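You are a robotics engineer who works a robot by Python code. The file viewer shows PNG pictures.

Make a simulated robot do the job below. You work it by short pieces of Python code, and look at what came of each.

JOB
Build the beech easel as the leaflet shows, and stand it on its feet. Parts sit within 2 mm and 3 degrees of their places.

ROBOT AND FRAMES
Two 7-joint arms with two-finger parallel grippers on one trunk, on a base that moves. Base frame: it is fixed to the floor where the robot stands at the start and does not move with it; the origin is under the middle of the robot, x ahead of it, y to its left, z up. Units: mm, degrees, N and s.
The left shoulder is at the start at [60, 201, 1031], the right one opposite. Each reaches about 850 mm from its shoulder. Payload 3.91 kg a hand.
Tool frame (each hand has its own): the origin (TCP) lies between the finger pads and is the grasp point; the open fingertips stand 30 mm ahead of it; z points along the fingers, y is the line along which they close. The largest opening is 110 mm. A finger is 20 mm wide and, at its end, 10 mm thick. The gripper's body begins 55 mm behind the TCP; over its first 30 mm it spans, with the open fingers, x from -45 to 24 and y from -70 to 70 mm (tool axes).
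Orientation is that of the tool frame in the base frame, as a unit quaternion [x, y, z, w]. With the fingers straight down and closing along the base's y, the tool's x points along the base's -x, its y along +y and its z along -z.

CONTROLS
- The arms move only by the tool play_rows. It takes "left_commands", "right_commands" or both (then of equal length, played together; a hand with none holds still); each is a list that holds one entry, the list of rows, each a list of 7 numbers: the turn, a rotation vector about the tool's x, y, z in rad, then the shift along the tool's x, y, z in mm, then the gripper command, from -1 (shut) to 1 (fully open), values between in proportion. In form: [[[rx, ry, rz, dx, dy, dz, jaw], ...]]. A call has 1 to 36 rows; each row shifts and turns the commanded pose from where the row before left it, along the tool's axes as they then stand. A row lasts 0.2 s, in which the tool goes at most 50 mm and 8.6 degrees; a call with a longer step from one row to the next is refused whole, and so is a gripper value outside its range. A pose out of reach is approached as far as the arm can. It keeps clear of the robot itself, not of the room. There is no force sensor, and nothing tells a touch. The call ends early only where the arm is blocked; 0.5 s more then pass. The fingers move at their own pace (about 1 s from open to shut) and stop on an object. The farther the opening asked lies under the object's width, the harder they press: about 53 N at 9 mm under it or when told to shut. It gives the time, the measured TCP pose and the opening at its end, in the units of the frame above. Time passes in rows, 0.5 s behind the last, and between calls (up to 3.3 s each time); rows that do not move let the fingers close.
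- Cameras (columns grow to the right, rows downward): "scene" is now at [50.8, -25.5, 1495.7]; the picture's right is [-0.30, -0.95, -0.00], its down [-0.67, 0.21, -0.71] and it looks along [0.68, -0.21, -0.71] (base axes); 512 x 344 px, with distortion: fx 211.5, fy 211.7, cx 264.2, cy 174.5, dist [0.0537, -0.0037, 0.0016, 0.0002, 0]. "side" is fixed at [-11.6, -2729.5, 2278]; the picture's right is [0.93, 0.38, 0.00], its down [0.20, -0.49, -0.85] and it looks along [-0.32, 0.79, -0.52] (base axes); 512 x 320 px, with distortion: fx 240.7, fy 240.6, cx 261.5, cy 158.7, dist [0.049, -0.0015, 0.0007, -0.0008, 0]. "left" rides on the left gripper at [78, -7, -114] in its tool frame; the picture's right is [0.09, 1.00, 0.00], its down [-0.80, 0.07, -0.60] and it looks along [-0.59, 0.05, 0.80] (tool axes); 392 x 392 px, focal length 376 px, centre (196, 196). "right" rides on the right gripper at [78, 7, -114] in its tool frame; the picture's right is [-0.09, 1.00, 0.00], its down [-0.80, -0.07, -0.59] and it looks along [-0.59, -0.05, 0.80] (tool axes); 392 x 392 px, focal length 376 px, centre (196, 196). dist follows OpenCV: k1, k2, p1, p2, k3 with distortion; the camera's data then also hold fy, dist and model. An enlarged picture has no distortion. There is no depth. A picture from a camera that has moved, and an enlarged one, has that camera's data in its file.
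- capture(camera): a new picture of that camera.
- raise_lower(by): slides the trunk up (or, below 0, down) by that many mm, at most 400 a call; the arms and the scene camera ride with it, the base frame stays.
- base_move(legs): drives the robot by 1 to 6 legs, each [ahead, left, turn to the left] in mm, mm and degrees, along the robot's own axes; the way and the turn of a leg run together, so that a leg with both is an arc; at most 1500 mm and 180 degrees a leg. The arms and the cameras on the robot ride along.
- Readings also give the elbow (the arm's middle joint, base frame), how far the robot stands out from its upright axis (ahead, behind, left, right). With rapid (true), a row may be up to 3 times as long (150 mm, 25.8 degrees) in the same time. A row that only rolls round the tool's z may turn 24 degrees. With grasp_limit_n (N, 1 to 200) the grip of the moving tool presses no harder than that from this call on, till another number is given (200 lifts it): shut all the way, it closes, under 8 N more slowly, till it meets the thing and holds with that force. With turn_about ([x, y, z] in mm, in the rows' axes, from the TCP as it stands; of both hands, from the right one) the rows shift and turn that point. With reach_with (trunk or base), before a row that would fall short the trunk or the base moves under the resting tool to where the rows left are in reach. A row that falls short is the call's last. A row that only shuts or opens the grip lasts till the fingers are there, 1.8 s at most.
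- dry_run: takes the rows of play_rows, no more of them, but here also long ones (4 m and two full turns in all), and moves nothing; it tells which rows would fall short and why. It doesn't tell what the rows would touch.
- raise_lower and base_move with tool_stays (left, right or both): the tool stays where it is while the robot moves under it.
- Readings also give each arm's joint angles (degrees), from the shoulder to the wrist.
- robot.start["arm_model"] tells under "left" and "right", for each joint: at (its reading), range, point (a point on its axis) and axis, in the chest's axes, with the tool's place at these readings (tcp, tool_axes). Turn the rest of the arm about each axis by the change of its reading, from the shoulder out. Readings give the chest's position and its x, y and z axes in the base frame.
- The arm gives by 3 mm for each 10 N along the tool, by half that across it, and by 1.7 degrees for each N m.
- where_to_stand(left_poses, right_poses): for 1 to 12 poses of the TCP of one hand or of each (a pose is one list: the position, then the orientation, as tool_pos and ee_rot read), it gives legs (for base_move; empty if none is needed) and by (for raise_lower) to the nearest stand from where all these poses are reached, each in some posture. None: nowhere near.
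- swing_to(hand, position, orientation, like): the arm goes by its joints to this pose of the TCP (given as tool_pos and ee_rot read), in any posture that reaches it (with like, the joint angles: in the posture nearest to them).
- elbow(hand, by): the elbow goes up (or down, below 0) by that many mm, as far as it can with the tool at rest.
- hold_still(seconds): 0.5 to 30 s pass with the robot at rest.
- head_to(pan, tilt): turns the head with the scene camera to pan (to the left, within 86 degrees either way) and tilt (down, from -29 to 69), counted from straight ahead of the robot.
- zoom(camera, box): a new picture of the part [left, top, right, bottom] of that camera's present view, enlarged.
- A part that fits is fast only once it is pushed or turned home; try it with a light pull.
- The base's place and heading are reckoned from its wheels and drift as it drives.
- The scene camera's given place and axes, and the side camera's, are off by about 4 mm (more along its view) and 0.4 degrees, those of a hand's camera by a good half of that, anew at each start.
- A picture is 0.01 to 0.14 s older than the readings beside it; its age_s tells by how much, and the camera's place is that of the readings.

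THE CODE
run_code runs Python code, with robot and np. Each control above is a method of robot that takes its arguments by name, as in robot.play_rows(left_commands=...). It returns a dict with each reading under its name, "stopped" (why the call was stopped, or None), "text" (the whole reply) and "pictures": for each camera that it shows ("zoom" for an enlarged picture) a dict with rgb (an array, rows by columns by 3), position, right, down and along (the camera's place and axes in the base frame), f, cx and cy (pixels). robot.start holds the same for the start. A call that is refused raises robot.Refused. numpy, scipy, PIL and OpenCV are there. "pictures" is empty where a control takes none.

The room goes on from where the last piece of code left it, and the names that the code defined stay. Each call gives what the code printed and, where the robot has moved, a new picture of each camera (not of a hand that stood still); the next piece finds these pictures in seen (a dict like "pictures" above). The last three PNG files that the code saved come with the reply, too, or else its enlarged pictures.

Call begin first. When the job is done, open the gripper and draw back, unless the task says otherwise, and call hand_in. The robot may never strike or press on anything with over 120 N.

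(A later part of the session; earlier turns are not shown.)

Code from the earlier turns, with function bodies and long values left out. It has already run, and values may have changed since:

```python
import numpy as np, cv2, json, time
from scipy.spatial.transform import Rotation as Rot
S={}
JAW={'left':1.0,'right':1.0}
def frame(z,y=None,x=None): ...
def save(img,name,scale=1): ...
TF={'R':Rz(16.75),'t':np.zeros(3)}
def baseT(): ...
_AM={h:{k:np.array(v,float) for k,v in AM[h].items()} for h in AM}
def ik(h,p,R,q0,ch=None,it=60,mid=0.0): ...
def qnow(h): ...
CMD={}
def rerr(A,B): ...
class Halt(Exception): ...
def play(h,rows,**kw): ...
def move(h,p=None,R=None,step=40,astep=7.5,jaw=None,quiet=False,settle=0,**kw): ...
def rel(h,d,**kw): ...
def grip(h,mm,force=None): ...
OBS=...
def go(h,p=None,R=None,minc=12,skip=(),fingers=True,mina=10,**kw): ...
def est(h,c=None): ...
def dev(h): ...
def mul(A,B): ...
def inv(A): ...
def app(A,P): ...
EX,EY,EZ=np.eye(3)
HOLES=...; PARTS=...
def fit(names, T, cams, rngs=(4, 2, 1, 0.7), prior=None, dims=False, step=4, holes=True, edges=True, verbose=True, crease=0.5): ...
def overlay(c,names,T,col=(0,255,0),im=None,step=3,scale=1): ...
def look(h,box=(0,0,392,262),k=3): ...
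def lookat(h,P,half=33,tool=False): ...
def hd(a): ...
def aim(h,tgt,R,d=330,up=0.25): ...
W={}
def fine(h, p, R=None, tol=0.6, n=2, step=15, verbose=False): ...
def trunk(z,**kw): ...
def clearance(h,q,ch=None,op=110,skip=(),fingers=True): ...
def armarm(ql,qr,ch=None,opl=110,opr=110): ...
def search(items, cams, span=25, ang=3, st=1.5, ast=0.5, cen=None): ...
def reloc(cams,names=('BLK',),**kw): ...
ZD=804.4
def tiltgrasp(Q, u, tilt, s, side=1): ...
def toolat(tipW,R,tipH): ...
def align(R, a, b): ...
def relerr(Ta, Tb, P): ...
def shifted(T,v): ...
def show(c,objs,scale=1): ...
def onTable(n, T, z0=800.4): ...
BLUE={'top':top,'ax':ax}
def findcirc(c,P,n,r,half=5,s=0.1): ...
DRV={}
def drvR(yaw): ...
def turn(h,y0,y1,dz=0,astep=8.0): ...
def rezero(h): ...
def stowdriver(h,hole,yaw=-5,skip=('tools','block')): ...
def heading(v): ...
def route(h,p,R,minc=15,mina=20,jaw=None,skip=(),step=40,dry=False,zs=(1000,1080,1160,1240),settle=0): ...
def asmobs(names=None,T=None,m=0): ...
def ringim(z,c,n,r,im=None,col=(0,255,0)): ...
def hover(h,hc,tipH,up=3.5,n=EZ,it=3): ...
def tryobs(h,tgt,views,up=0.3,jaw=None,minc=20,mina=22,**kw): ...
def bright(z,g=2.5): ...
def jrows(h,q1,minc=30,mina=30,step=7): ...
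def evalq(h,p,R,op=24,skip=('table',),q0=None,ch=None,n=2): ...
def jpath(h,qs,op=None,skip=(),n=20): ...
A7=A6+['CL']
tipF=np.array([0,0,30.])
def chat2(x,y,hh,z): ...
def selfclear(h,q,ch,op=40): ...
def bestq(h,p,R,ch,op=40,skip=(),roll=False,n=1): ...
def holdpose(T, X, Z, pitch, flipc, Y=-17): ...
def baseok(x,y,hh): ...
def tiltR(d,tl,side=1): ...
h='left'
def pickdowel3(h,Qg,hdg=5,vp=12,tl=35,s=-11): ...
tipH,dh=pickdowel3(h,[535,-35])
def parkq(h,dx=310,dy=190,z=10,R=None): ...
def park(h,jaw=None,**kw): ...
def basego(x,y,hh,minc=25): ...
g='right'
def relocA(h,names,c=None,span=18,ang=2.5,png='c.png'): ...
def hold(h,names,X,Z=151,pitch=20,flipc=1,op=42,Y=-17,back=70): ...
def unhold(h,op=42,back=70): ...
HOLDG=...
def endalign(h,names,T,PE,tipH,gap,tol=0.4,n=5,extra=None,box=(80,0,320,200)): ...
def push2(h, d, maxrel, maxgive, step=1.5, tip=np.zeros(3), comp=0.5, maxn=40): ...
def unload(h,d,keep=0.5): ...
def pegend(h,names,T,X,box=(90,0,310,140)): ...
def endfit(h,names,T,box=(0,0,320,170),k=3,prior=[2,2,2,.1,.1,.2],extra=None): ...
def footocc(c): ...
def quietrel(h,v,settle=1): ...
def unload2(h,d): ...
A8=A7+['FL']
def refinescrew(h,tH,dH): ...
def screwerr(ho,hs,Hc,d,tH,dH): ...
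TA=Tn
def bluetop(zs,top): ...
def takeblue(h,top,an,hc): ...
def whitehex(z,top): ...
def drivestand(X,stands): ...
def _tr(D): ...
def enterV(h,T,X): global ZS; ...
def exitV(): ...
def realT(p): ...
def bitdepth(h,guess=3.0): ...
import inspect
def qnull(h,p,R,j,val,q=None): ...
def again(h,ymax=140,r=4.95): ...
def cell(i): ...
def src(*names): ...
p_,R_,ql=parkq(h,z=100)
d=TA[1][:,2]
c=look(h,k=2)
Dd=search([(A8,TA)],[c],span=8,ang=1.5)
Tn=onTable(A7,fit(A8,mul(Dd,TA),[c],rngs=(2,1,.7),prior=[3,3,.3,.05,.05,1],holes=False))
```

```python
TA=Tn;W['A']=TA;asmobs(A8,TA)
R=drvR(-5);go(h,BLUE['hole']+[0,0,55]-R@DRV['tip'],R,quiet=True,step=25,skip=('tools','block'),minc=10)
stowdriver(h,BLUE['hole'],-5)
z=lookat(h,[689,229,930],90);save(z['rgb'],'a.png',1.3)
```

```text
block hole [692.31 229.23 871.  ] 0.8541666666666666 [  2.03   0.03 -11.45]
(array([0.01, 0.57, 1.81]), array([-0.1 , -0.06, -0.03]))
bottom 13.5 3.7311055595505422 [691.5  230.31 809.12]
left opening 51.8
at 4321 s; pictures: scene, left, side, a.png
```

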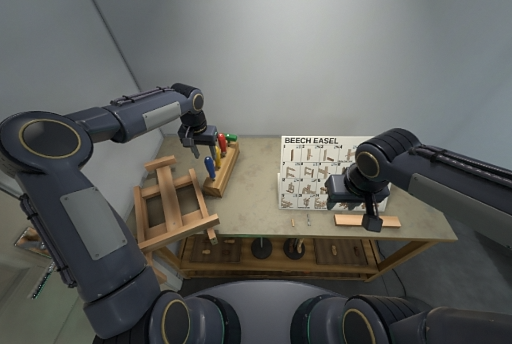

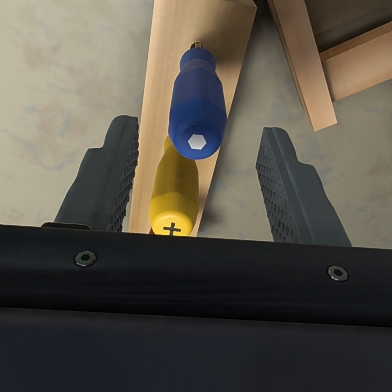

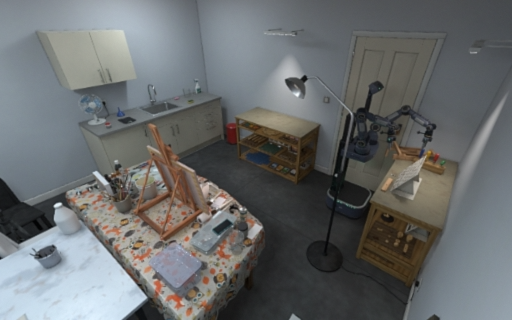

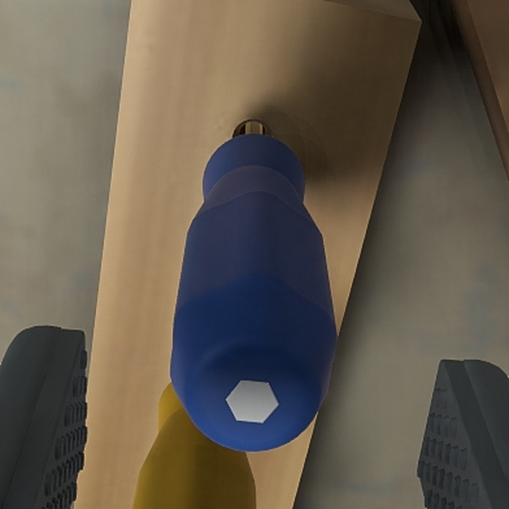

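View /workdir/runs/start0/leaf.png

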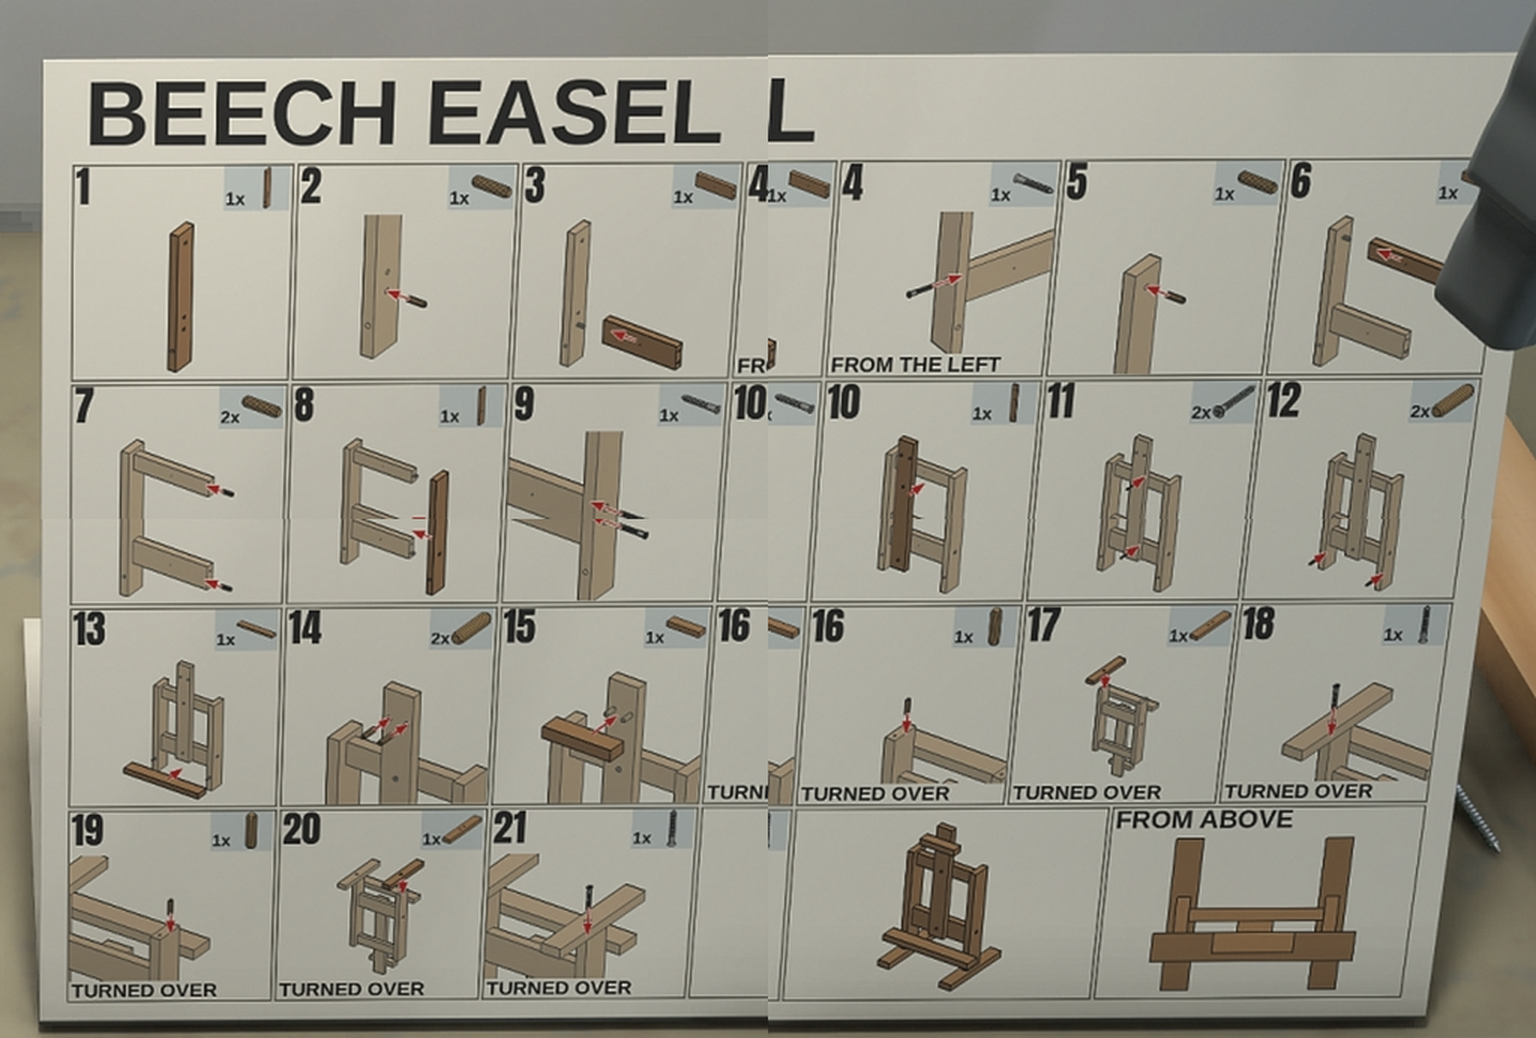

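```python
go(h,CMD[h][0]+[-60,0,30],quiet=True,skip=('tools','block'),minc=10);park(h,jaw=40)
d=TA[1][:,2];X=110
print(PARTS['FL'],PARTS['FR'],HOLES['FL'],HOLES['FR'],HOLES['UR'],list(OBS))
def workstand(X,stands,top=8):
    out=[];Rp=frame(d,x=-EZ);ph,Rh=holdpose(TA,X,151,20,1)
    dh_=np.array([-0.819,0,0.574]) if False else dh
    Ri=Rot.from_rotvec(d*np.radians(-25)).as_matrix()@align(tiltR(d,35),dh_,d);H=app(TA,[X,-15,0])
    for b in stands:
        if baseok(*b[:3])<22: continue
        ch=chat2(*b);rg=_AM['left']['range']
        qr,e=ik('right',ph,Rh,[7,65,28,64,-72,64,-93],ch);qr2,e2=ik('right',ph-Rh[:,2]*70,Rh,qr,ch)
        if max(e,e2)>1: continue
        qs=[];ok=True
        for p,R,s in ((H-d*40,Rp,[28,86,29,108,-52,-55,-40]),(H-d*110,Rp,[28,86,29,108,-52,-55,-40])):
            q,e=ik('left',p,R,s,ch);qs.append(q);ok&=e<1
        r=bestq('left',toolat(H,Ri,tipH)[0],Ri,ch,20,('a_UR','a_LE'))
        if not ok or not r: continue
        qs.append(r[0][1])
        m=min(np.minimum(k-rg[:,0],rg[:,1]-k).min() for k in qs);sc=min(selfclear('left',k,ch,40) for k in qs);cl=min(clearance('left',k,ch,40,('a_UR','a_LE')) for k in qs);aa=min(armarm(k,qr,ch) if 'ch' in inspect.signature(armarm).parameters else 99 for k in qs)
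        rr=_AM['right']['range'];mr=np.minimum(qr-rr[:,0],rr[:,1]-qr).min();scr=selfclear('right',qr,ch,40)
        out.append((min(m,25)+min(sc,70)*.5+min(cl[0],60)*.3+min(abs(qs[0][5]),30)*.4+min(mr,25)*.5+min(aa,60)*.4+min(scr,50)*.3,b,qs[0].round(),qs[2].round(),'m%.0f sc%.0f cl%.0f %s aa%.0f'%(m,sc,*cl,aa),qr.round(),'bo%.0f scr%.0f'%(baseok(*b[:3]),scr)))
    out.sort(key=lambda t:-t[0])
    for o in out[:top]: print('%.0f'%o[0],*o[1:])
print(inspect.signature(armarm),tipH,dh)
import time;t0=time.time()
workstand(110,[(x,y,b,z) for x in (50,90,130) for y in (-280,-230,-180) for b in (55,65,75) for z in (1000,1050)]);print(time.time()-t0)
```

```text
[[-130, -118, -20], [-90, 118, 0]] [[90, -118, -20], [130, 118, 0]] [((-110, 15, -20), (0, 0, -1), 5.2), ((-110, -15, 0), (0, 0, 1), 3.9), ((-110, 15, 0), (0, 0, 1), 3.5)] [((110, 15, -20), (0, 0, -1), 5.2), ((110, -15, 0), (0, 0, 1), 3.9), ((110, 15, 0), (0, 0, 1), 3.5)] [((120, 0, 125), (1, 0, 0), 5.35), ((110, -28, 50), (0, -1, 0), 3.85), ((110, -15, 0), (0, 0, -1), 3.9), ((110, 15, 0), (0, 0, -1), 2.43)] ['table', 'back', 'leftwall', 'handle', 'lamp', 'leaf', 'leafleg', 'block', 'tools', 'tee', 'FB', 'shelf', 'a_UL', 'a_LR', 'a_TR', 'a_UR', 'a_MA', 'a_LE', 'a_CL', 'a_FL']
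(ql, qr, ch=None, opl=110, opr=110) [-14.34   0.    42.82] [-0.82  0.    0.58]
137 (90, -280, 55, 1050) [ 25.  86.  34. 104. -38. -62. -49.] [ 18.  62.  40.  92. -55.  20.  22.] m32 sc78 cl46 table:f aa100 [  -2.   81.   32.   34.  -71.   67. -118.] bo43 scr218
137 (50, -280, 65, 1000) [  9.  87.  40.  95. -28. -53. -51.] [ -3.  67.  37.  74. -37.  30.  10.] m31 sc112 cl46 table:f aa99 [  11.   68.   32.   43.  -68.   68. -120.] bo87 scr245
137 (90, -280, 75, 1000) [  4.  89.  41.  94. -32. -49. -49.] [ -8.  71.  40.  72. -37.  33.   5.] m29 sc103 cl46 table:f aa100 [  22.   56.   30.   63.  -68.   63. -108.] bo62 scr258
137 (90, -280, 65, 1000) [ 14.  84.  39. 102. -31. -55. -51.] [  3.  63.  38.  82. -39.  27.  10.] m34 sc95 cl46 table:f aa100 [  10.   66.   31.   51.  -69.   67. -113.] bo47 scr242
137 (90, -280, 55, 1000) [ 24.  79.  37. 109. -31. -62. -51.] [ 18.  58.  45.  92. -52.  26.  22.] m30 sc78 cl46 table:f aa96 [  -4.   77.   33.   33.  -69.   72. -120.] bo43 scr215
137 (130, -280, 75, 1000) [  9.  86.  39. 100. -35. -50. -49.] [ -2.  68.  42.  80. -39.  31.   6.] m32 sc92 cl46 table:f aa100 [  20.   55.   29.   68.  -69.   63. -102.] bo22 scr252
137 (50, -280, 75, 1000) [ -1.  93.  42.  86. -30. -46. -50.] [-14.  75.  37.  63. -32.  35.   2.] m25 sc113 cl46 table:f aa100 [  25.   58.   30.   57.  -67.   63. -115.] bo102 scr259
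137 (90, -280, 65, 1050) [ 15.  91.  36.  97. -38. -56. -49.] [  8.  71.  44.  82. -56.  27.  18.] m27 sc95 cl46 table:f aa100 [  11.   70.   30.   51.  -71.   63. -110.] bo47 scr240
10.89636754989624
at 4325 s; pictures: scene, left, side
```

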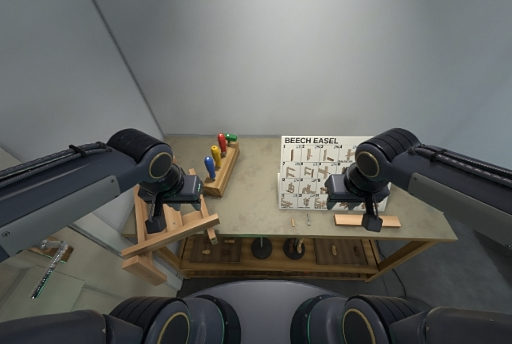

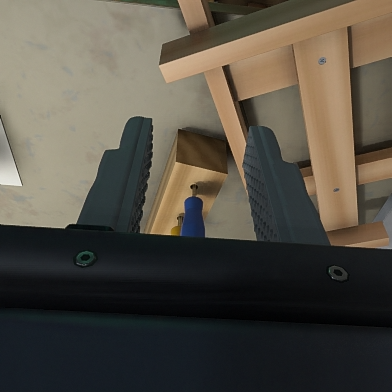

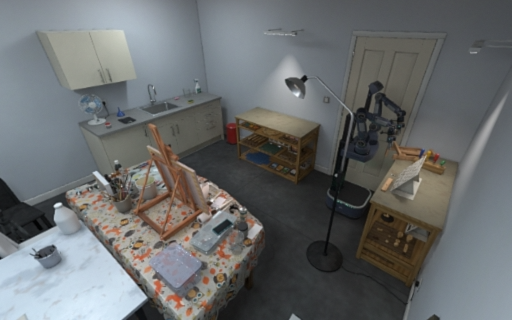

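```python
park('right',dx=200,dy=430,jaw=40)
Qg=np.array([538,-93,ZD]);p,R=tiltgrasp(Qg,hd(5),35,-11,1);evalq(h,p,R) if False else None
tipH,dh=pickdowel3(h,[538,-93])
```

```text
left opening 23.7
fitrev d [-0.05 -0.01 -0.21 -0.04  0.23] sd [0.17 0.04 0.27 0.1  0.16] n 120 med 0.05 inl 0.98
dowel [540.52 -91.32 804.19] 5.163520012278565 [-40.2  52.7  13.9 102.3 -49.8  46.4  93.2]
[-0.11  1.09  1.25] [-60.5  66.8  -9.2 107.  -84.9  32.5 138. ]
touch: travel 4 give 2.81 z-plan -0.03
xy err [-0.16 -2.91  0.34]
left opening 6.5
left opening 6.5
opening 6.5 [-13.54   0.    42.68] [-0.82  0.    0.58]
fitrev d [-0.43 -0.04 -0.42 -0.09  0.67] sd [0.26 0.11 0.48 0.27 0.47] n 31 med 0.07 inl 0.87
[-13.87   0.    42.4 ] [-0.81  0.    0.59]
at 4343 s; pictures: scene, right, left, side, a.png
```

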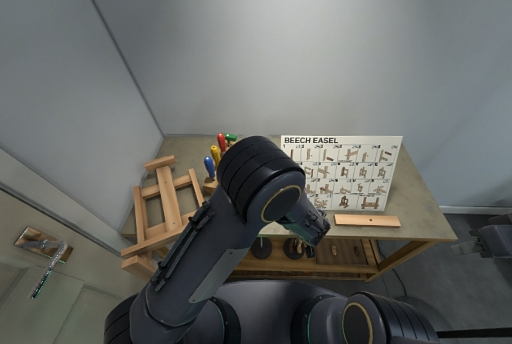

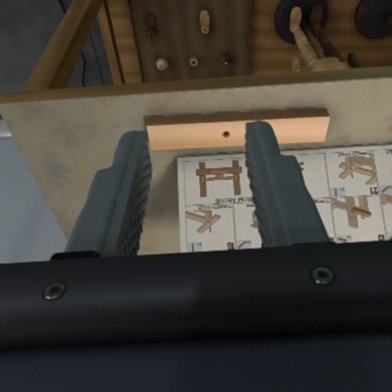

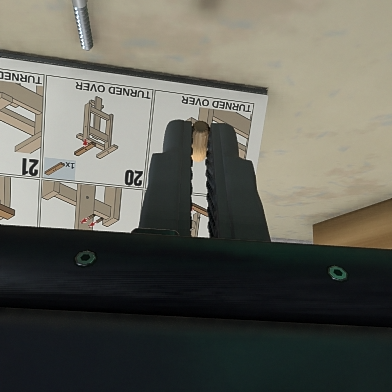

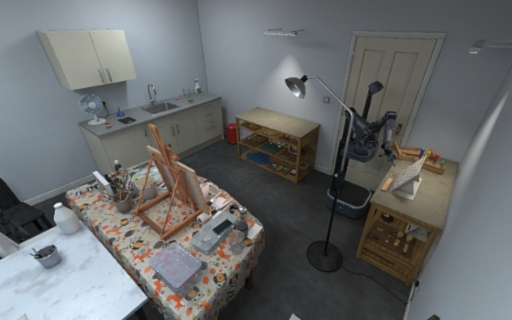

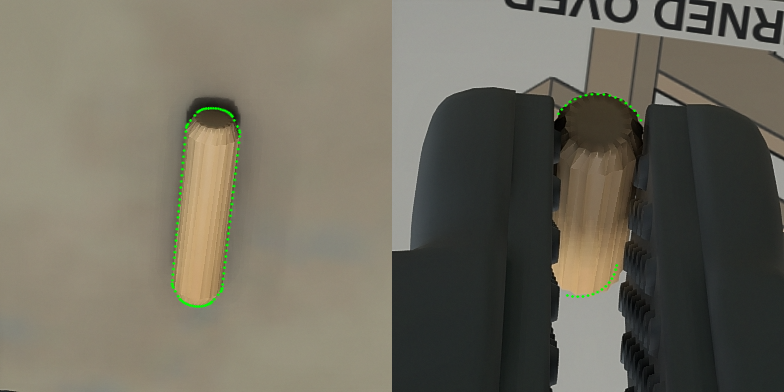

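```python
go(h,CMD[h][0]+[-40,40,120],quiet=True);park('left');park('right',jaw=40)
basego(90,-260,72);trunk(1030)
c=tryobs(g,app(TA,[60,-20,160]),[(50,55,420),(70,55,400),(40,60,400)],jaw=100);relocA(g,A8)
d=TA[1][:,2];H=app(TA,[110,-15,0])
for roll in (0,-25,-40):
    Ri=Rot.from_rotvec(d*np.radians(roll)).as_matrix()@align(tiltR(d,35),dh,d);p=toolat(H-d*50+[0,0,35],Ri,tipH)[0]
    try:
        o=route(h,p,Ri,dry=True,minc=18,zs=(1000,1080));print(roll,o[1].round(),ik(h,toolat(H+d*8,Ri,tipH)[0],Ri,o[1])[0].round(),Ri[:,2])
    except Halt as e: print(roll,e)
```

```text
left cmd [ 480.58  -53.12 1020.82] err [-3.09 -3.43  1.06] ang [-0.06 -0.26  0.08] open 6.5
basego [(65.9192900431712, 'base'), (27.40991773394927, 'base')]
base [  91.09 -262.16   72.86]
chest [18.6, -274.7, 1031.4] None
right cmd [ 485.88  210.   1106.52] err [-1.65 -1.61 -4.02] ang [0.05 0.15 0.19] open 99.9
view 50 55 420 [ -0.4  27.2  15.1  71.2 -36.   76.   40.4]
fit ['UL', 'LR', 'TR', 'UR', 'MA', 'LE', 'CL', 'FL'] d [ 0.6   1.09 -0.86 -0.03 -0.11 -0.15] sd [0.07 0.11 0.13 0.03 0.02 0.02] n 913 med 0.23 inl 0.68 
reloc: turn -0.85 shift [ 8.22 -4.25  0.  ] base [  90.08 -259.75   71.91]
0 [-37.  51.  -0.  97. -42.  12.  25.] [-35.  62.   2.  83. -42.  15.  23.] [ 0.53  0.25 -0.81]
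-25 [-12.  54.  21.  92.   0.  18. -19.] [-15.  65.  19.  78.  -1.  21. -19.] [ 0.68 -0.06 -0.73]
-40 [ -4.  59.  24.  88.  22.  27. -37.] [ -9.  69.  21.  73.  21.  30. -36.] [ 0.75 -0.22 -0.62]
at 4359 s; pictures: scene, right, left, side, c.png
```

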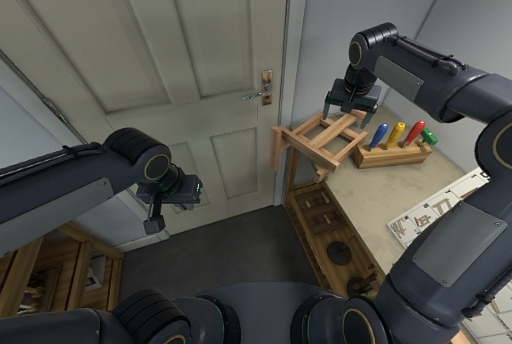

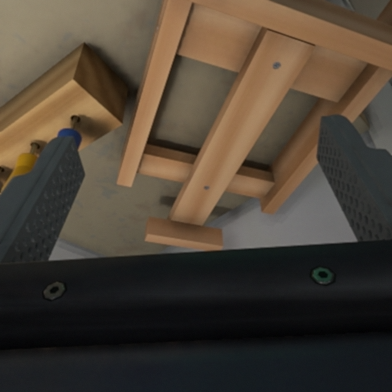

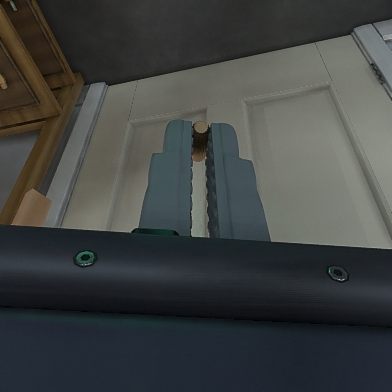

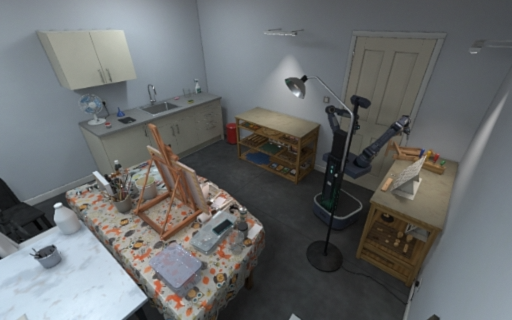

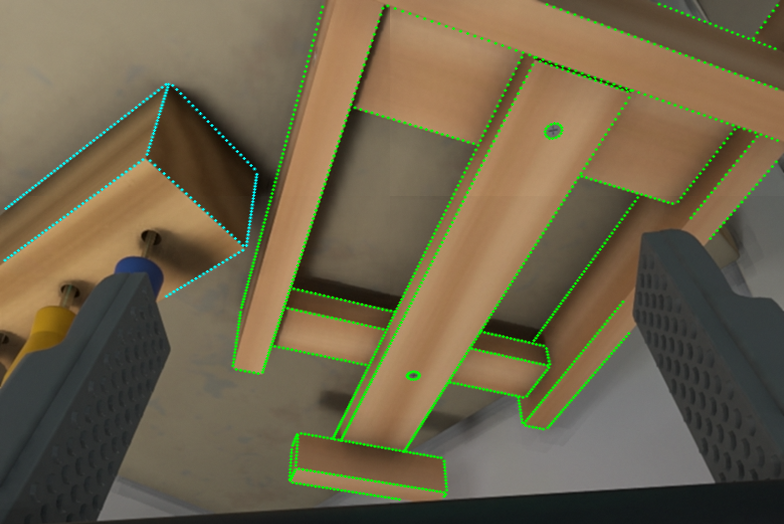

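```python
ph,Rh=holdpose(TA,110,151,20,1);qr,e=ik(g,ph,Rh,[15,60,30,60,-68,63,-108]);print(qr,e,clearance(g,qr,None,42,('a_UR','a_LR')),clearance(g,qr,None,42,[k for k in OBS if k not in('block','tools')]))
if clearance(g,qr,None,42,[k for k in OBS if k not in('block','tools')])[0]>15:
    Tn=hold(g,A8,110);print(relerr(Tn,TA,[110,0,0]))
    Ri=Rot.from_rotvec(d*np.radians(-30)).as_matrix()@align(tiltR(d,35),dh,d);p=aim(h,H,Ri,200,0.31);print(app(inv(TA),app((p,Ri),tipH)))
    route(h,p,Ri,minc=18,zs=(1000,1080),settle=2);rezero(h);print(qnow(h))
    c=look(h,box=(100,0,300,130),k=5);Te=fit(A8,Tn,[c],rngs=(3,1.5,.7,.5),prior=[3,3,1,.05,.05,.2],holes=False,step=2,crease=1)
    h1,r1,q1=findcirc(c,app(Te,[110,-15,0]),-d,4.0,half=5);h2,r2,q2=findcirc(c,app(Te,[110,15,0]),-d,2.5,half=5)
    print(app(inv(Te),h1),r1,q1,app(inv(Te),h2),r2,q2,(h1-H)@TA[1])
    save(ringim(c,h2,-d,2.5,ringim(c,h1,-d,4,overlay(c,A8,Te))),'a.png')
```

```text
[  20.01   58.39   27.82   65.89  -69.53   59.61 -105.22] 0.03995518763910834 (13.790130795705977, 'table:f') (27.282019731469777, 'tools:69')
right opening 41.7
fit ['UL', 'LR', 'TR', 'UR', 'MA', 'LE', 'CL', 'FL'] d [-0.49 -0.59 -1.28  0.02 -0.04 -0.11] sd [0.13 0.08 0.19 0.05 0.05 0.06] n 147 med 0.16 inl 0.88 
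right opening 20.0
right opening 19.6
hold dev [ 0.31 -0.07 -0.31] (array([-0.02, -0.15,  0.31]), array([0.26, 0.12, 0.23])) [  19.4   57.5   26.3   67.   -68.4   58.3 -105. ]
(array([-0.88, -0.3 ,  0.  ]), array([-0.  , -0.  , -0.11]))
[ 87.53 -49.14   3.37]
[-10.7  62.6  22.3  76.2   3.4  28.  -21.9]
fit ['UL', 'LR', 'TR', 'UR', 'MA', 'LE', 'CL', 'FL'] d [-0.31  0.25  0.26  0.08  0.03  0.33] sd [0.24 0.13 0.21 0.04 0.05 0.05] n 178 med 0.06 inl 0.99 
[110.16 -15.    -0.  ] 3.892203768828597 1.0 [109.91  14.84   0.  ] 2.407460452927087 1.0 [ 0.99 -0.08 -0.46]
at 4374 s; pictures: scene, right, left, side, c.png, a.png
```

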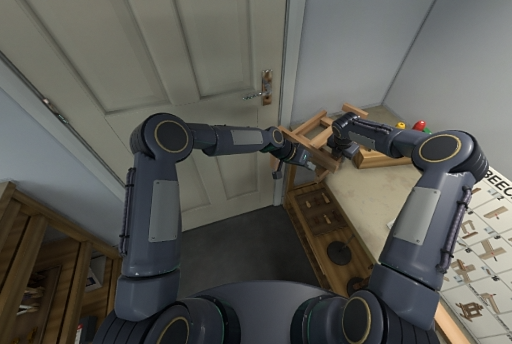

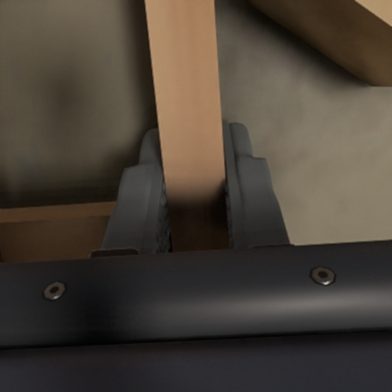

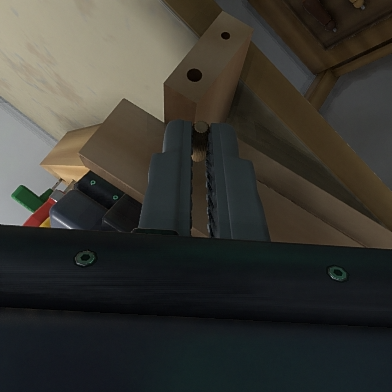

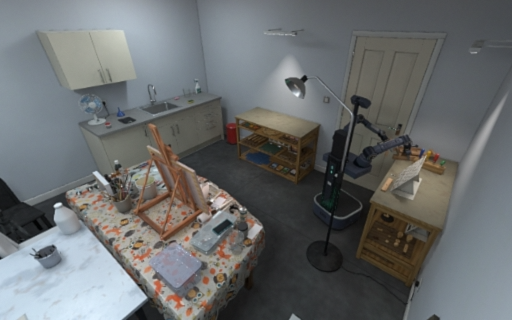

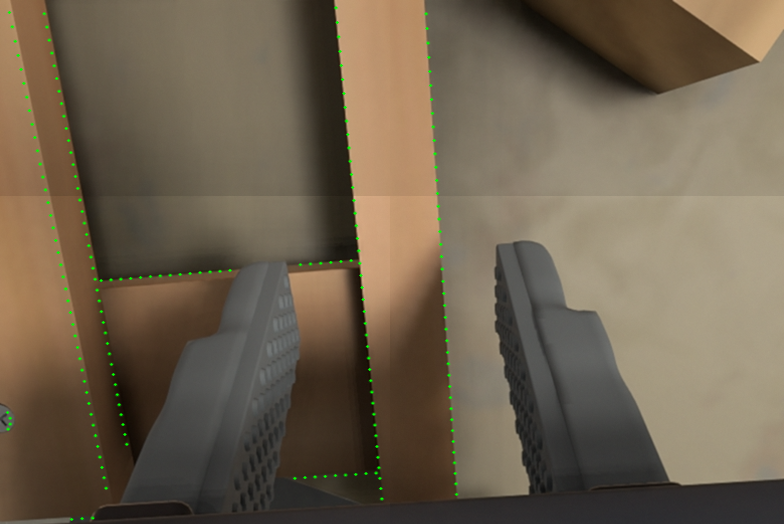

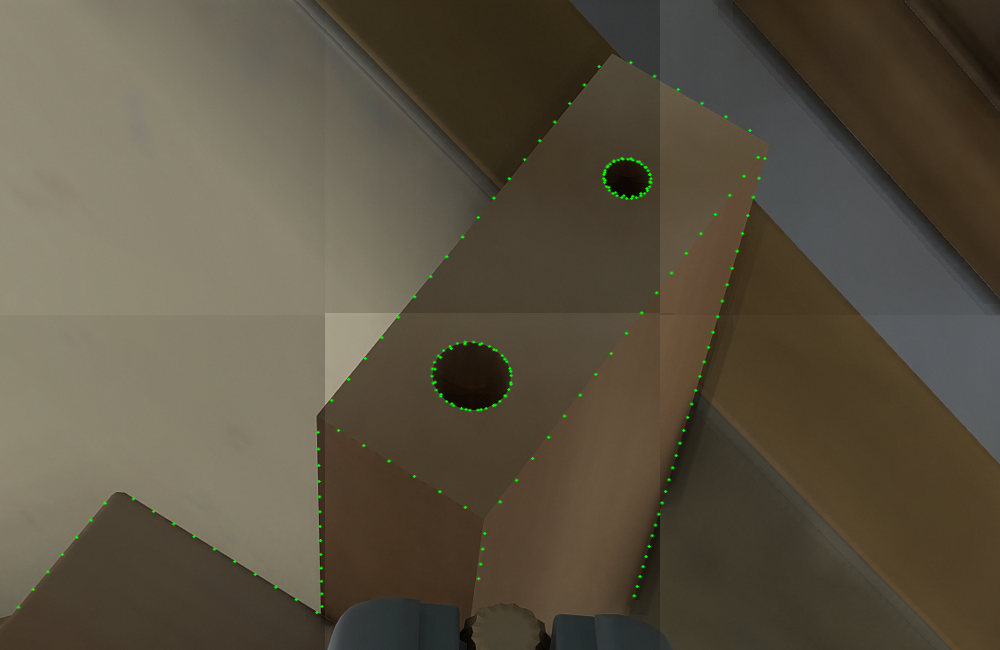

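```python
Te=shifted(Te,h1-app(Te,[110,-15,0]));PE=np.array([110,-15,0.])
rel(h,-d*24,quiet=True,step=15)
go(h,toolat(h1-d*16,Ri,tipH)[0],Ri,quiet=True,step=15,minc=8,settle=2);rezero(h)
hover(h,h1,tipH,up=4,n=-d)
Te2,c=endalign(h,A8,Te,PE,tipH,3.5);save(overlay(c,A8,Te2),'a.png');print(relerr(Te2,Te,PE)[0]@TA[1],rerr(est(h)[1],Ri),(est(h)[1]@dh)@Te2[1])
```

```text
hover err [-2.79 -0.71  0.19]
  err [-1.21 -0.77  1.23]
  err [-0.73  0.04 -0.07]
  err [-0.74  0.07 -0.03]
  err [-0.25  0.05  0.42]
[1.04 0.28 0.03] [0.01 0.09 0.12] [0. 0. 1.]
at 4381 s; pictures: scene, left, side, a.png
```

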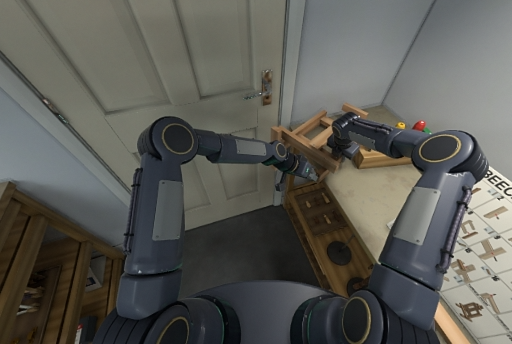

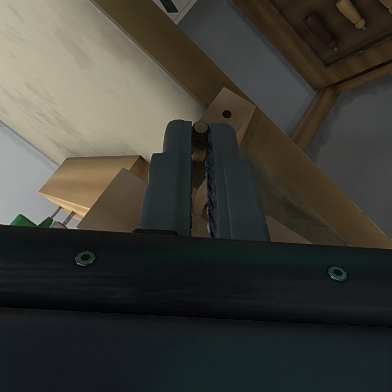

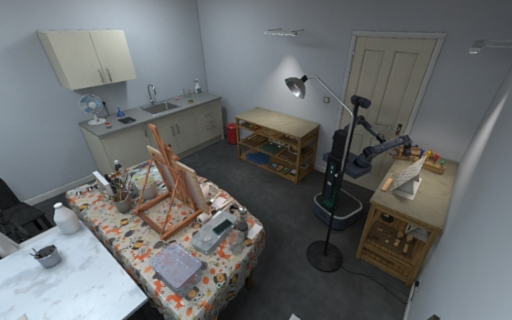

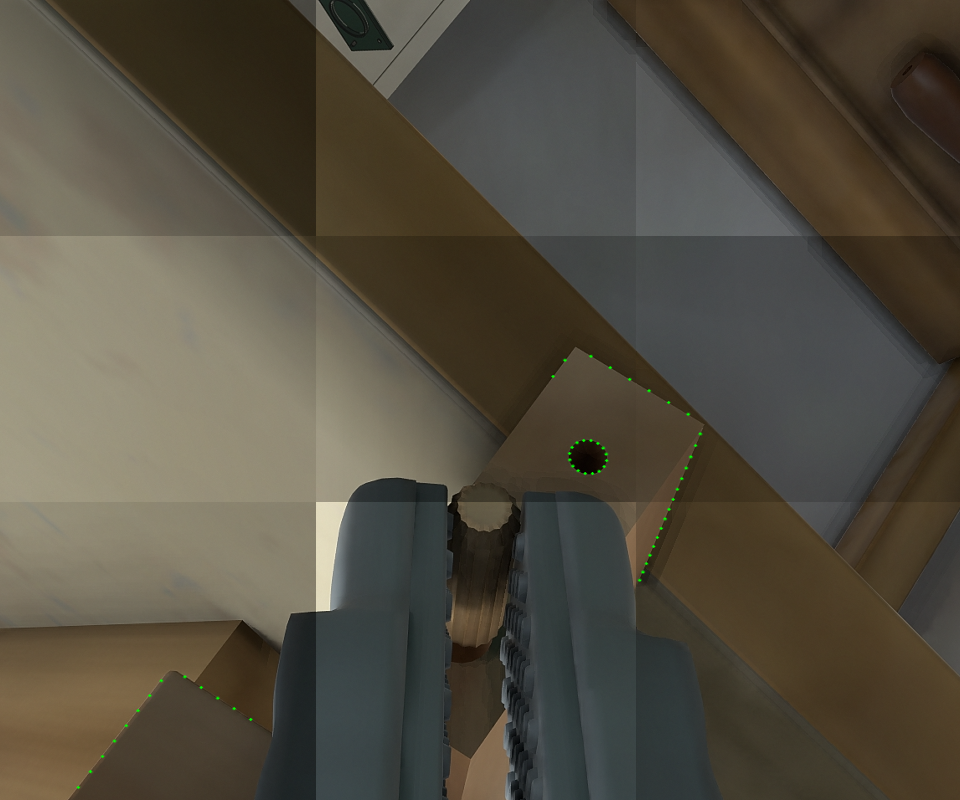

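```python
rezero(h);rezero(g)
a,g_=push2(h,d,3.2+8,6.5,tip=tipH)
print(dev(h),dev(g),S['left_opening'])
z=lookat(h,app(TA,PE),60);save(bright(z,1.6)['rgb'],'a.png',1.5)
```

```text
rel/give/holder/side: 1.1/0.4/-0.0/1.7 2.9/0.1/0.0/0.3 4.2/0.3/-0.0/0.9 5.0/1.0/-0.1/0.4 5.3/1.8/0.4/0.6 6.0/2.4/0.6/0.7 6.5/2.8/1.2/1.3 7.3/3.3/1.4/0.7 7.8/4.1/1.6/1.2 9.3/4.5/1.2/1.3 10.0/5.2/1.3/1.4 10.8/5.7/1.4/1.7 11.9/5.4/2.2/1.3
(array([-4.28, -2.79,  0.2 ]), array([-0.48,  0.63, -0.39])) (array([2.45, 0.24, 0.1 ]), array([0.34, 0.33, 0.55])) 6.5
at 4389 s; pictures: scene, left, side, a.png
```

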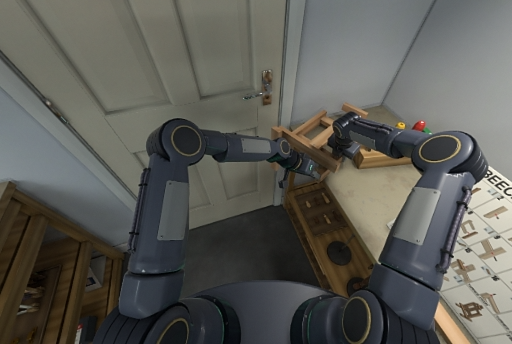

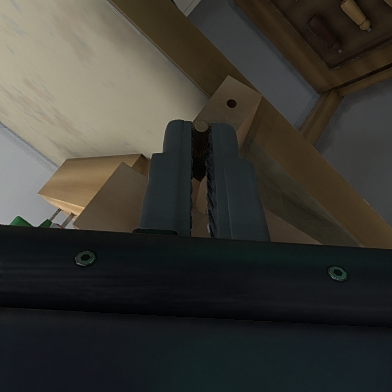

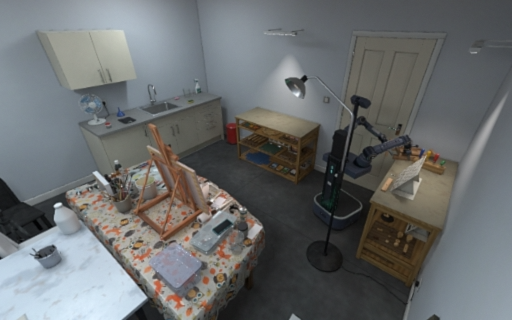

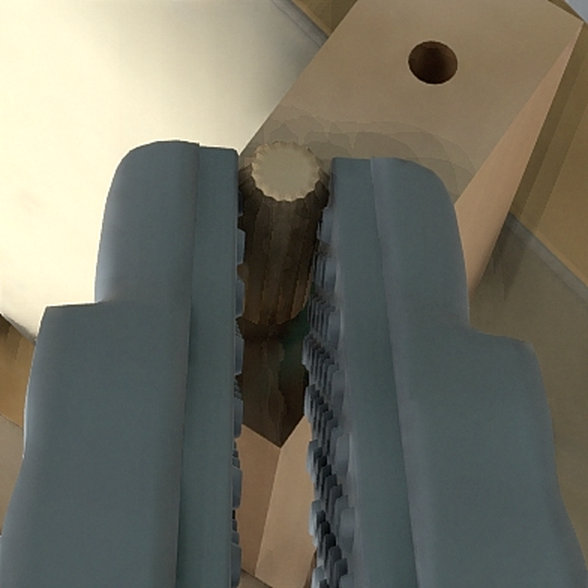

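```python
unload(h,d);grip(h,20);rel(h,-Ri[:,2]*14-d*4,step=7,quiet=True)
go(h,aim(h,app(TA,[110,-15,-8]),Ri,205,0.31),Ri,quiet=True,settle=2,minc=8,jaw=70,step=20);rezero(h)
HOLES['UR']=[x for x in HOLES['UR'] if tuple(x[0])!=(110,-15,0)]
ht,Te3,im=pegend(h,A8,Te2,110);save(im,'a.png')
OBS['peg']=(app(Te3,[110,-15,-11]),TA[1],np.array([4,4,11.]))
Rp=frame(d,x=-EZ);pp=app(Te3,[110,-15,-ht-30-45])
qp,e=ik(h,pp,Rp,[10,86,39,100,-35,-50,-50]);print(qp,e,qnow(h),tipF)
```

```text
unloaded [ 0.04  0.15 -0.38] [ 0.95  0.54 -0.65]
left opening 20.3
peg stands 22.1 tilt 0.1 frame moved [-0.38  0.84  0.7 ]
[ 13.36  89.91  35.76 107.79 -37.01 -60.28 -53.53] 0.10949978789749776 [ -9.2  60.9  22.9  79.5   3.4  27.2 -22.5] [ 0.  0. 30.]
at 4392 s; pictures: scene, left, side, a.png
```

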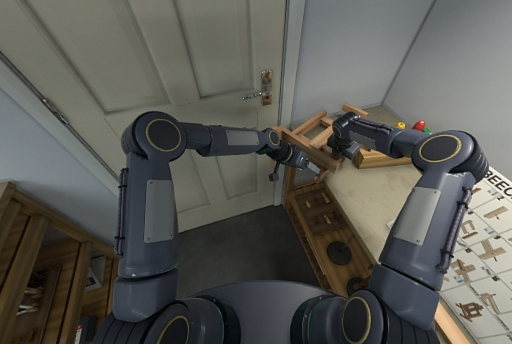

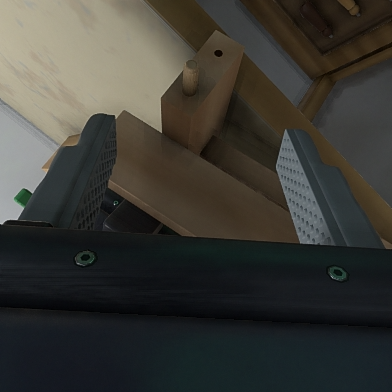

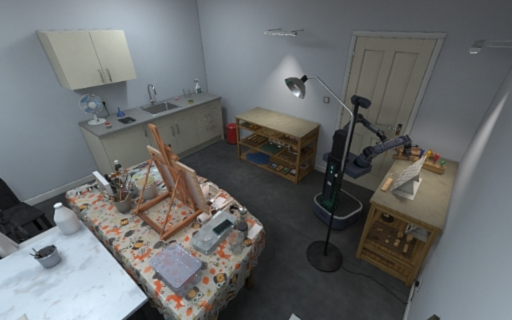

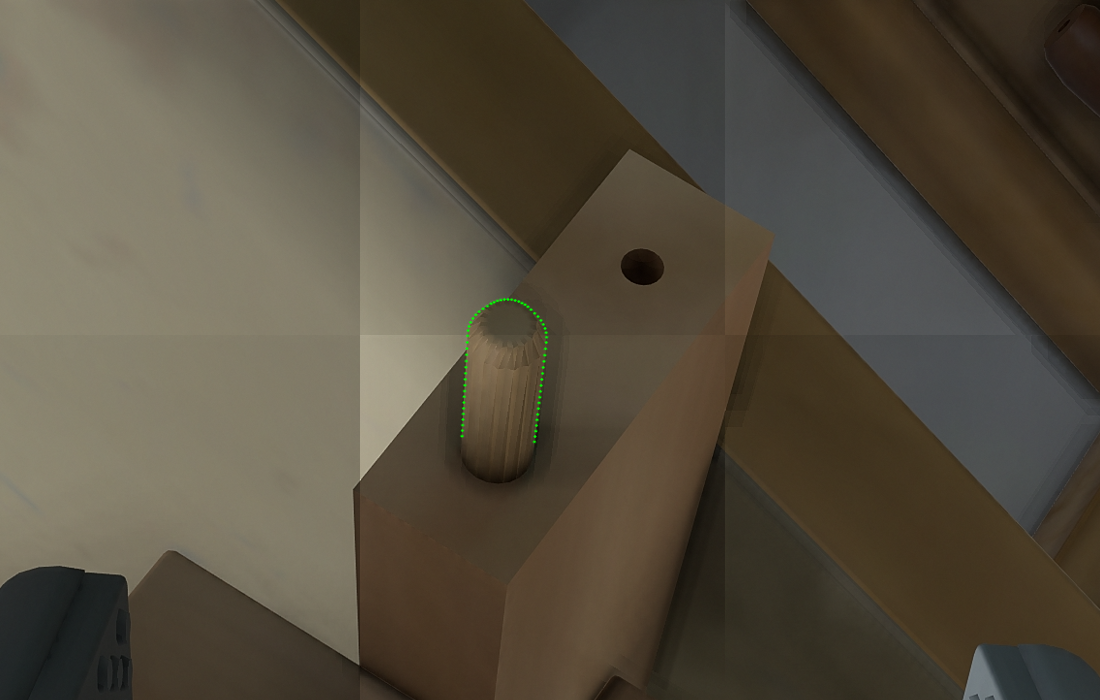

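```python
go(h,CMD[h][0]-d*60+[0,0,-10],quiet=True,jaw=0,minc=15)
jpath(h,[qp]);jrows(h,qp,minc=20,mina=25);play(h,[[0,0,0,0,0,0,JAW[h]]]*2);print(dev(h),qnow(h));move(h,pp,Rp,quiet=True,settle=2);rezero(h);print(qnow(h),dev(g))
Tp,c=endfit(h,A8,Te3);print(relerr(Tp,Te3,PE)[0]@TA[1])
fine(h,app(Tp,[110,-15,-ht-30-6]),Rp);Tp,c=endfit(h,A8,Tp);print('tip',app(inv(Tp),app(c['tool'],tipF)));save(overlay(c,A8,Tp),'a.png')
```

```text
leg to [ 13.  90.  36. 108. -37. -60. -54.] clear 35 peg:f arm 153 elbow [ -50.  197. 1004.]
jrows (34.38411029767082, 'peg:f') 153
[ 13.8  89.9  36.1 107.7 -37.3 -59.7 -53.9] [ -53.  195. 1004.]
(array([-1.45, -0.36,  1.26]), array([ 0.18,  0.12, -0.11])) [ 13.8  89.9  36.1 107.6 -37.3 -59.6 -53.8]
[ 13.8  89.9  36.  108.1 -37.2 -60.  -54.1] (array([-0.88,  0.42, -0.32]), array([0.4 , 0.4 , 0.29]))
[-0.21 -0.13 -0.75]
tip [109.06 -14.54 -27.42]
at 4400 s; pictures: scene, left, side, a.png
```

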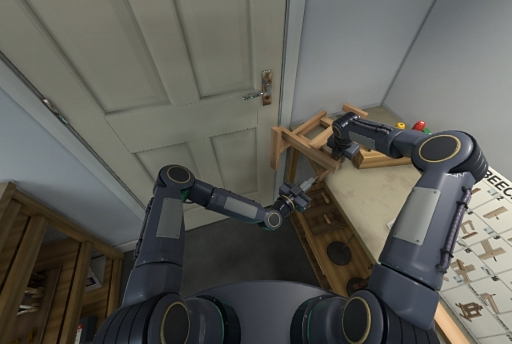

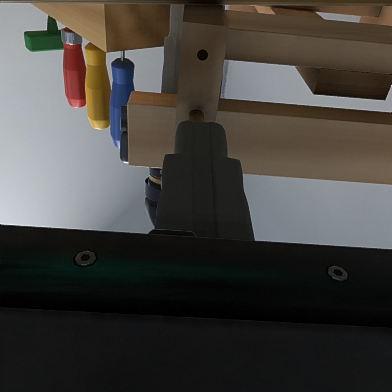

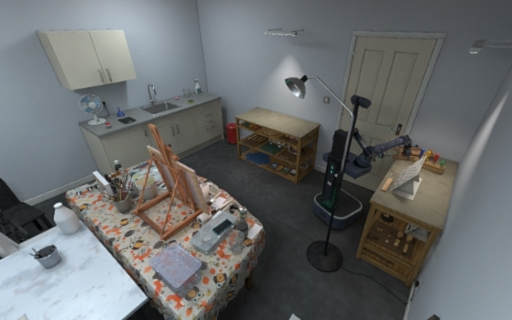

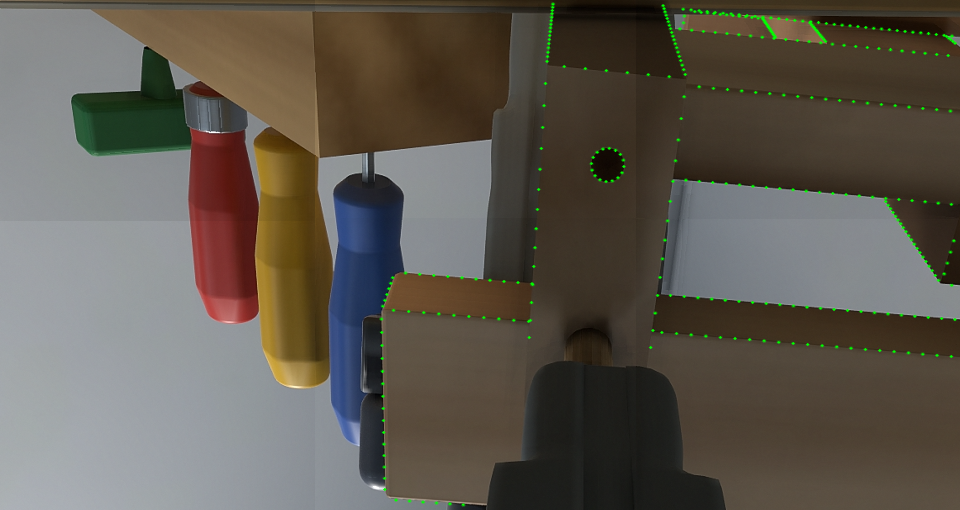

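```python
rel(h,TA[1][:,0]*0.8,quiet=True,settle=1);rezero(h);rezero(g)
a,g_=push2(h,d,11.5,11,step=2,tip=tipF);Tp,c=endfit(h,A8,shifted(Tp,d*(dev(g)[0]@d)));print('tip',app(inv(Tp),app(c['tool'],tipF)))
for k in range(9):
    left=-app(inv(Tp),app(c['tool'],tipF))[2]-12.7
    if left<0.2 or -dev(h)[0]@d>16.5: break
    rel(h,d*1.5,quiet=True,settle=2);Tp,c=endfit(h,A8,Tp);print('tip',app(inv(Tp),app(c['tool'],tipF)),'%.1f %.1f'%(dev(h)[0]@d,dev(g)[0]@d))
b_=dev(g)[0]@d;unload(h,d);Tp=shifted(Tp,-d*(b_-dev(g)[0]@d));rel(h,-d*45,step=10,quiet=True,settle=2,jaw=70);rezero(h);print(dev(g))
go(h,aim(h,app(TA,[110,-15,-6]),Rp,175,0.2),Rp,quiet=True,settle=2,minc=6,skip=('peg',));rezero(h)
ht,Te3,im=pegend(h,A8,Tp,110,box=(90,0,310,170));save(im,'a.png',0.7)
```

```text
rel/give/holder/side: 2.1/-0.1/0.0/1.0 3.6/0.4/0.0/0.5 5.2/0.5/0.3/0.3 5.0/2.3/0.7/0.7 5.3/3.4/1.4/1.8 5.9/4.7/1.5/1.3 5.1/5.8/3.1/1.1 6.1/5.9/3.9/1.3 7.2/6.2/4.5/1.4 8.0/6.9/5.1/2.1 9.1/7.5/5.4/2.2 9.9/8.1/6.0/2.1 10.3/9.2/6.4/2.7 10.4/9.9/7.7/2.8 11.4/10.0/8.6/3.0 12.0/10.9/9.1/3.2
tip [109.47 -14.78 -14.9 ]
left cmd [432.6  185.11 842.15] err [-8.83 -6.64  1.6 ] ang [ 0.3  -0.19 -0.44] open 0.0
tip [109.46 -14.82 -14.27] -10.8 8.9
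left cmd [433.96 185.74 842.15] err [-9.38 -6.33  1.37] ang [ 0.32 -0.21 -0.53] open 0.0
tip [109.45 -14.8  -13.84] -11.2 9.4
left cmd [435.32 186.38 842.15] err [-9.19 -5.9   1.31] ang [ 0.31 -0.28 -0.46] open 0.0
tip [109.45 -14.81 -13.19] -10.8 11.0
left cmd [436.68 187.02 842.15] err [-9.71 -6.62  1.59] ang [ 0.41 -0.29 -0.44] open 0.0
tip [109.47 -14.78 -12.73] -11.6 11.0
unloaded [ 0.72  1.15 -0.47] [ 4.76  1.02 -0.52]
(array([ 2.79,  0.8 , -0.54]), array([ 0.36,  0.04, -0.86]))
peg stands 8.0 tilt 0.4 frame moved [-1.16  2.63 -3.26]
at 4416 s; pictures: scene, left, side, a.png
```

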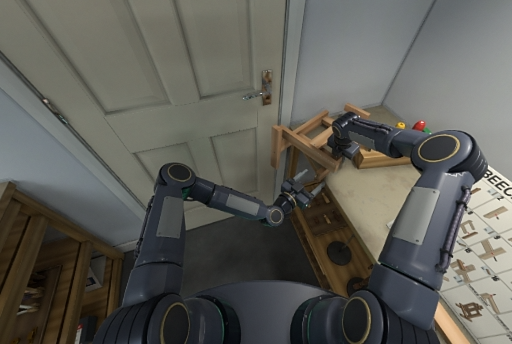

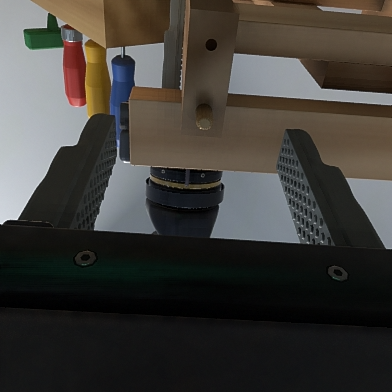

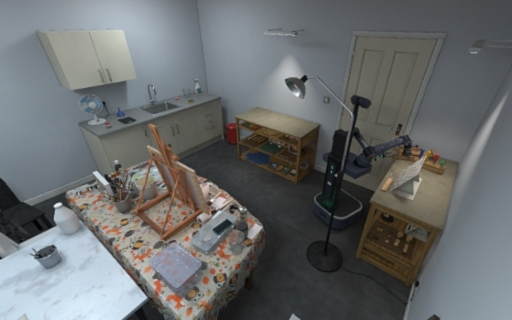

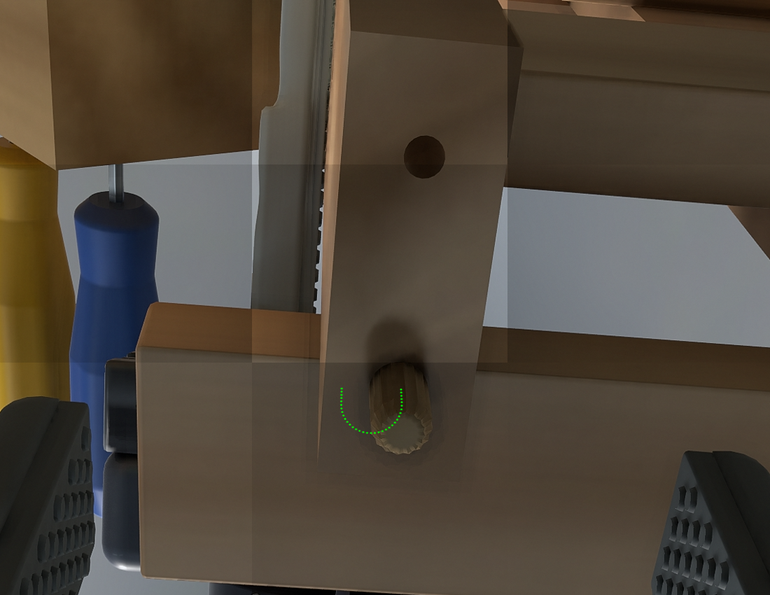

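```python
Tg=onTable(A7,mul(est(g),HOLDG[g]));print(relerr(Tg,TA,[110,0,0]))
c=look(h,k=3);Dd=search([(A8,Tg)],[c],span=6,ang=1.0);Tq=fit(A8,mul(Dd,Tg),[c],rngs=(2,1,.7,.5),prior=[3,3,1,.05,.05,.6],holes=True,crease=1);print(relerr(Tq,TA,[110,0,0]));save(overlay(c,A8,Tq),'b.png',0.7)
ht,Te3,im=pegend(h,A8,Tq,110,box=(90,0,310,170));save(im,'a.png',0.7)
```

```text
(array([0.35, 2.04, 0.  ]), array([ 0.  ,  0.  , -1.22]))
search 0.0 [3.  1.5 0. ]
fit ['UL', 'LR', 'TR', 'UR', 'MA', 'LE', 'CL', 'FL'] d [-1.67 -1.54 -0.81  0.07 -0.02 -0.19] sd [0.12 0.09 0.04 0.02 0.02 0.02] n 361 med 0.09 inl 0.90 
(array([ 1.05,  2.53, -1.07]), array([ 0.07, -0.02, -1.41]))
peg stands 12.8 tilt 0.3 frame moved [0.03 0.04 0.04]
at 4416 s; pictures: b.png, a.png
```

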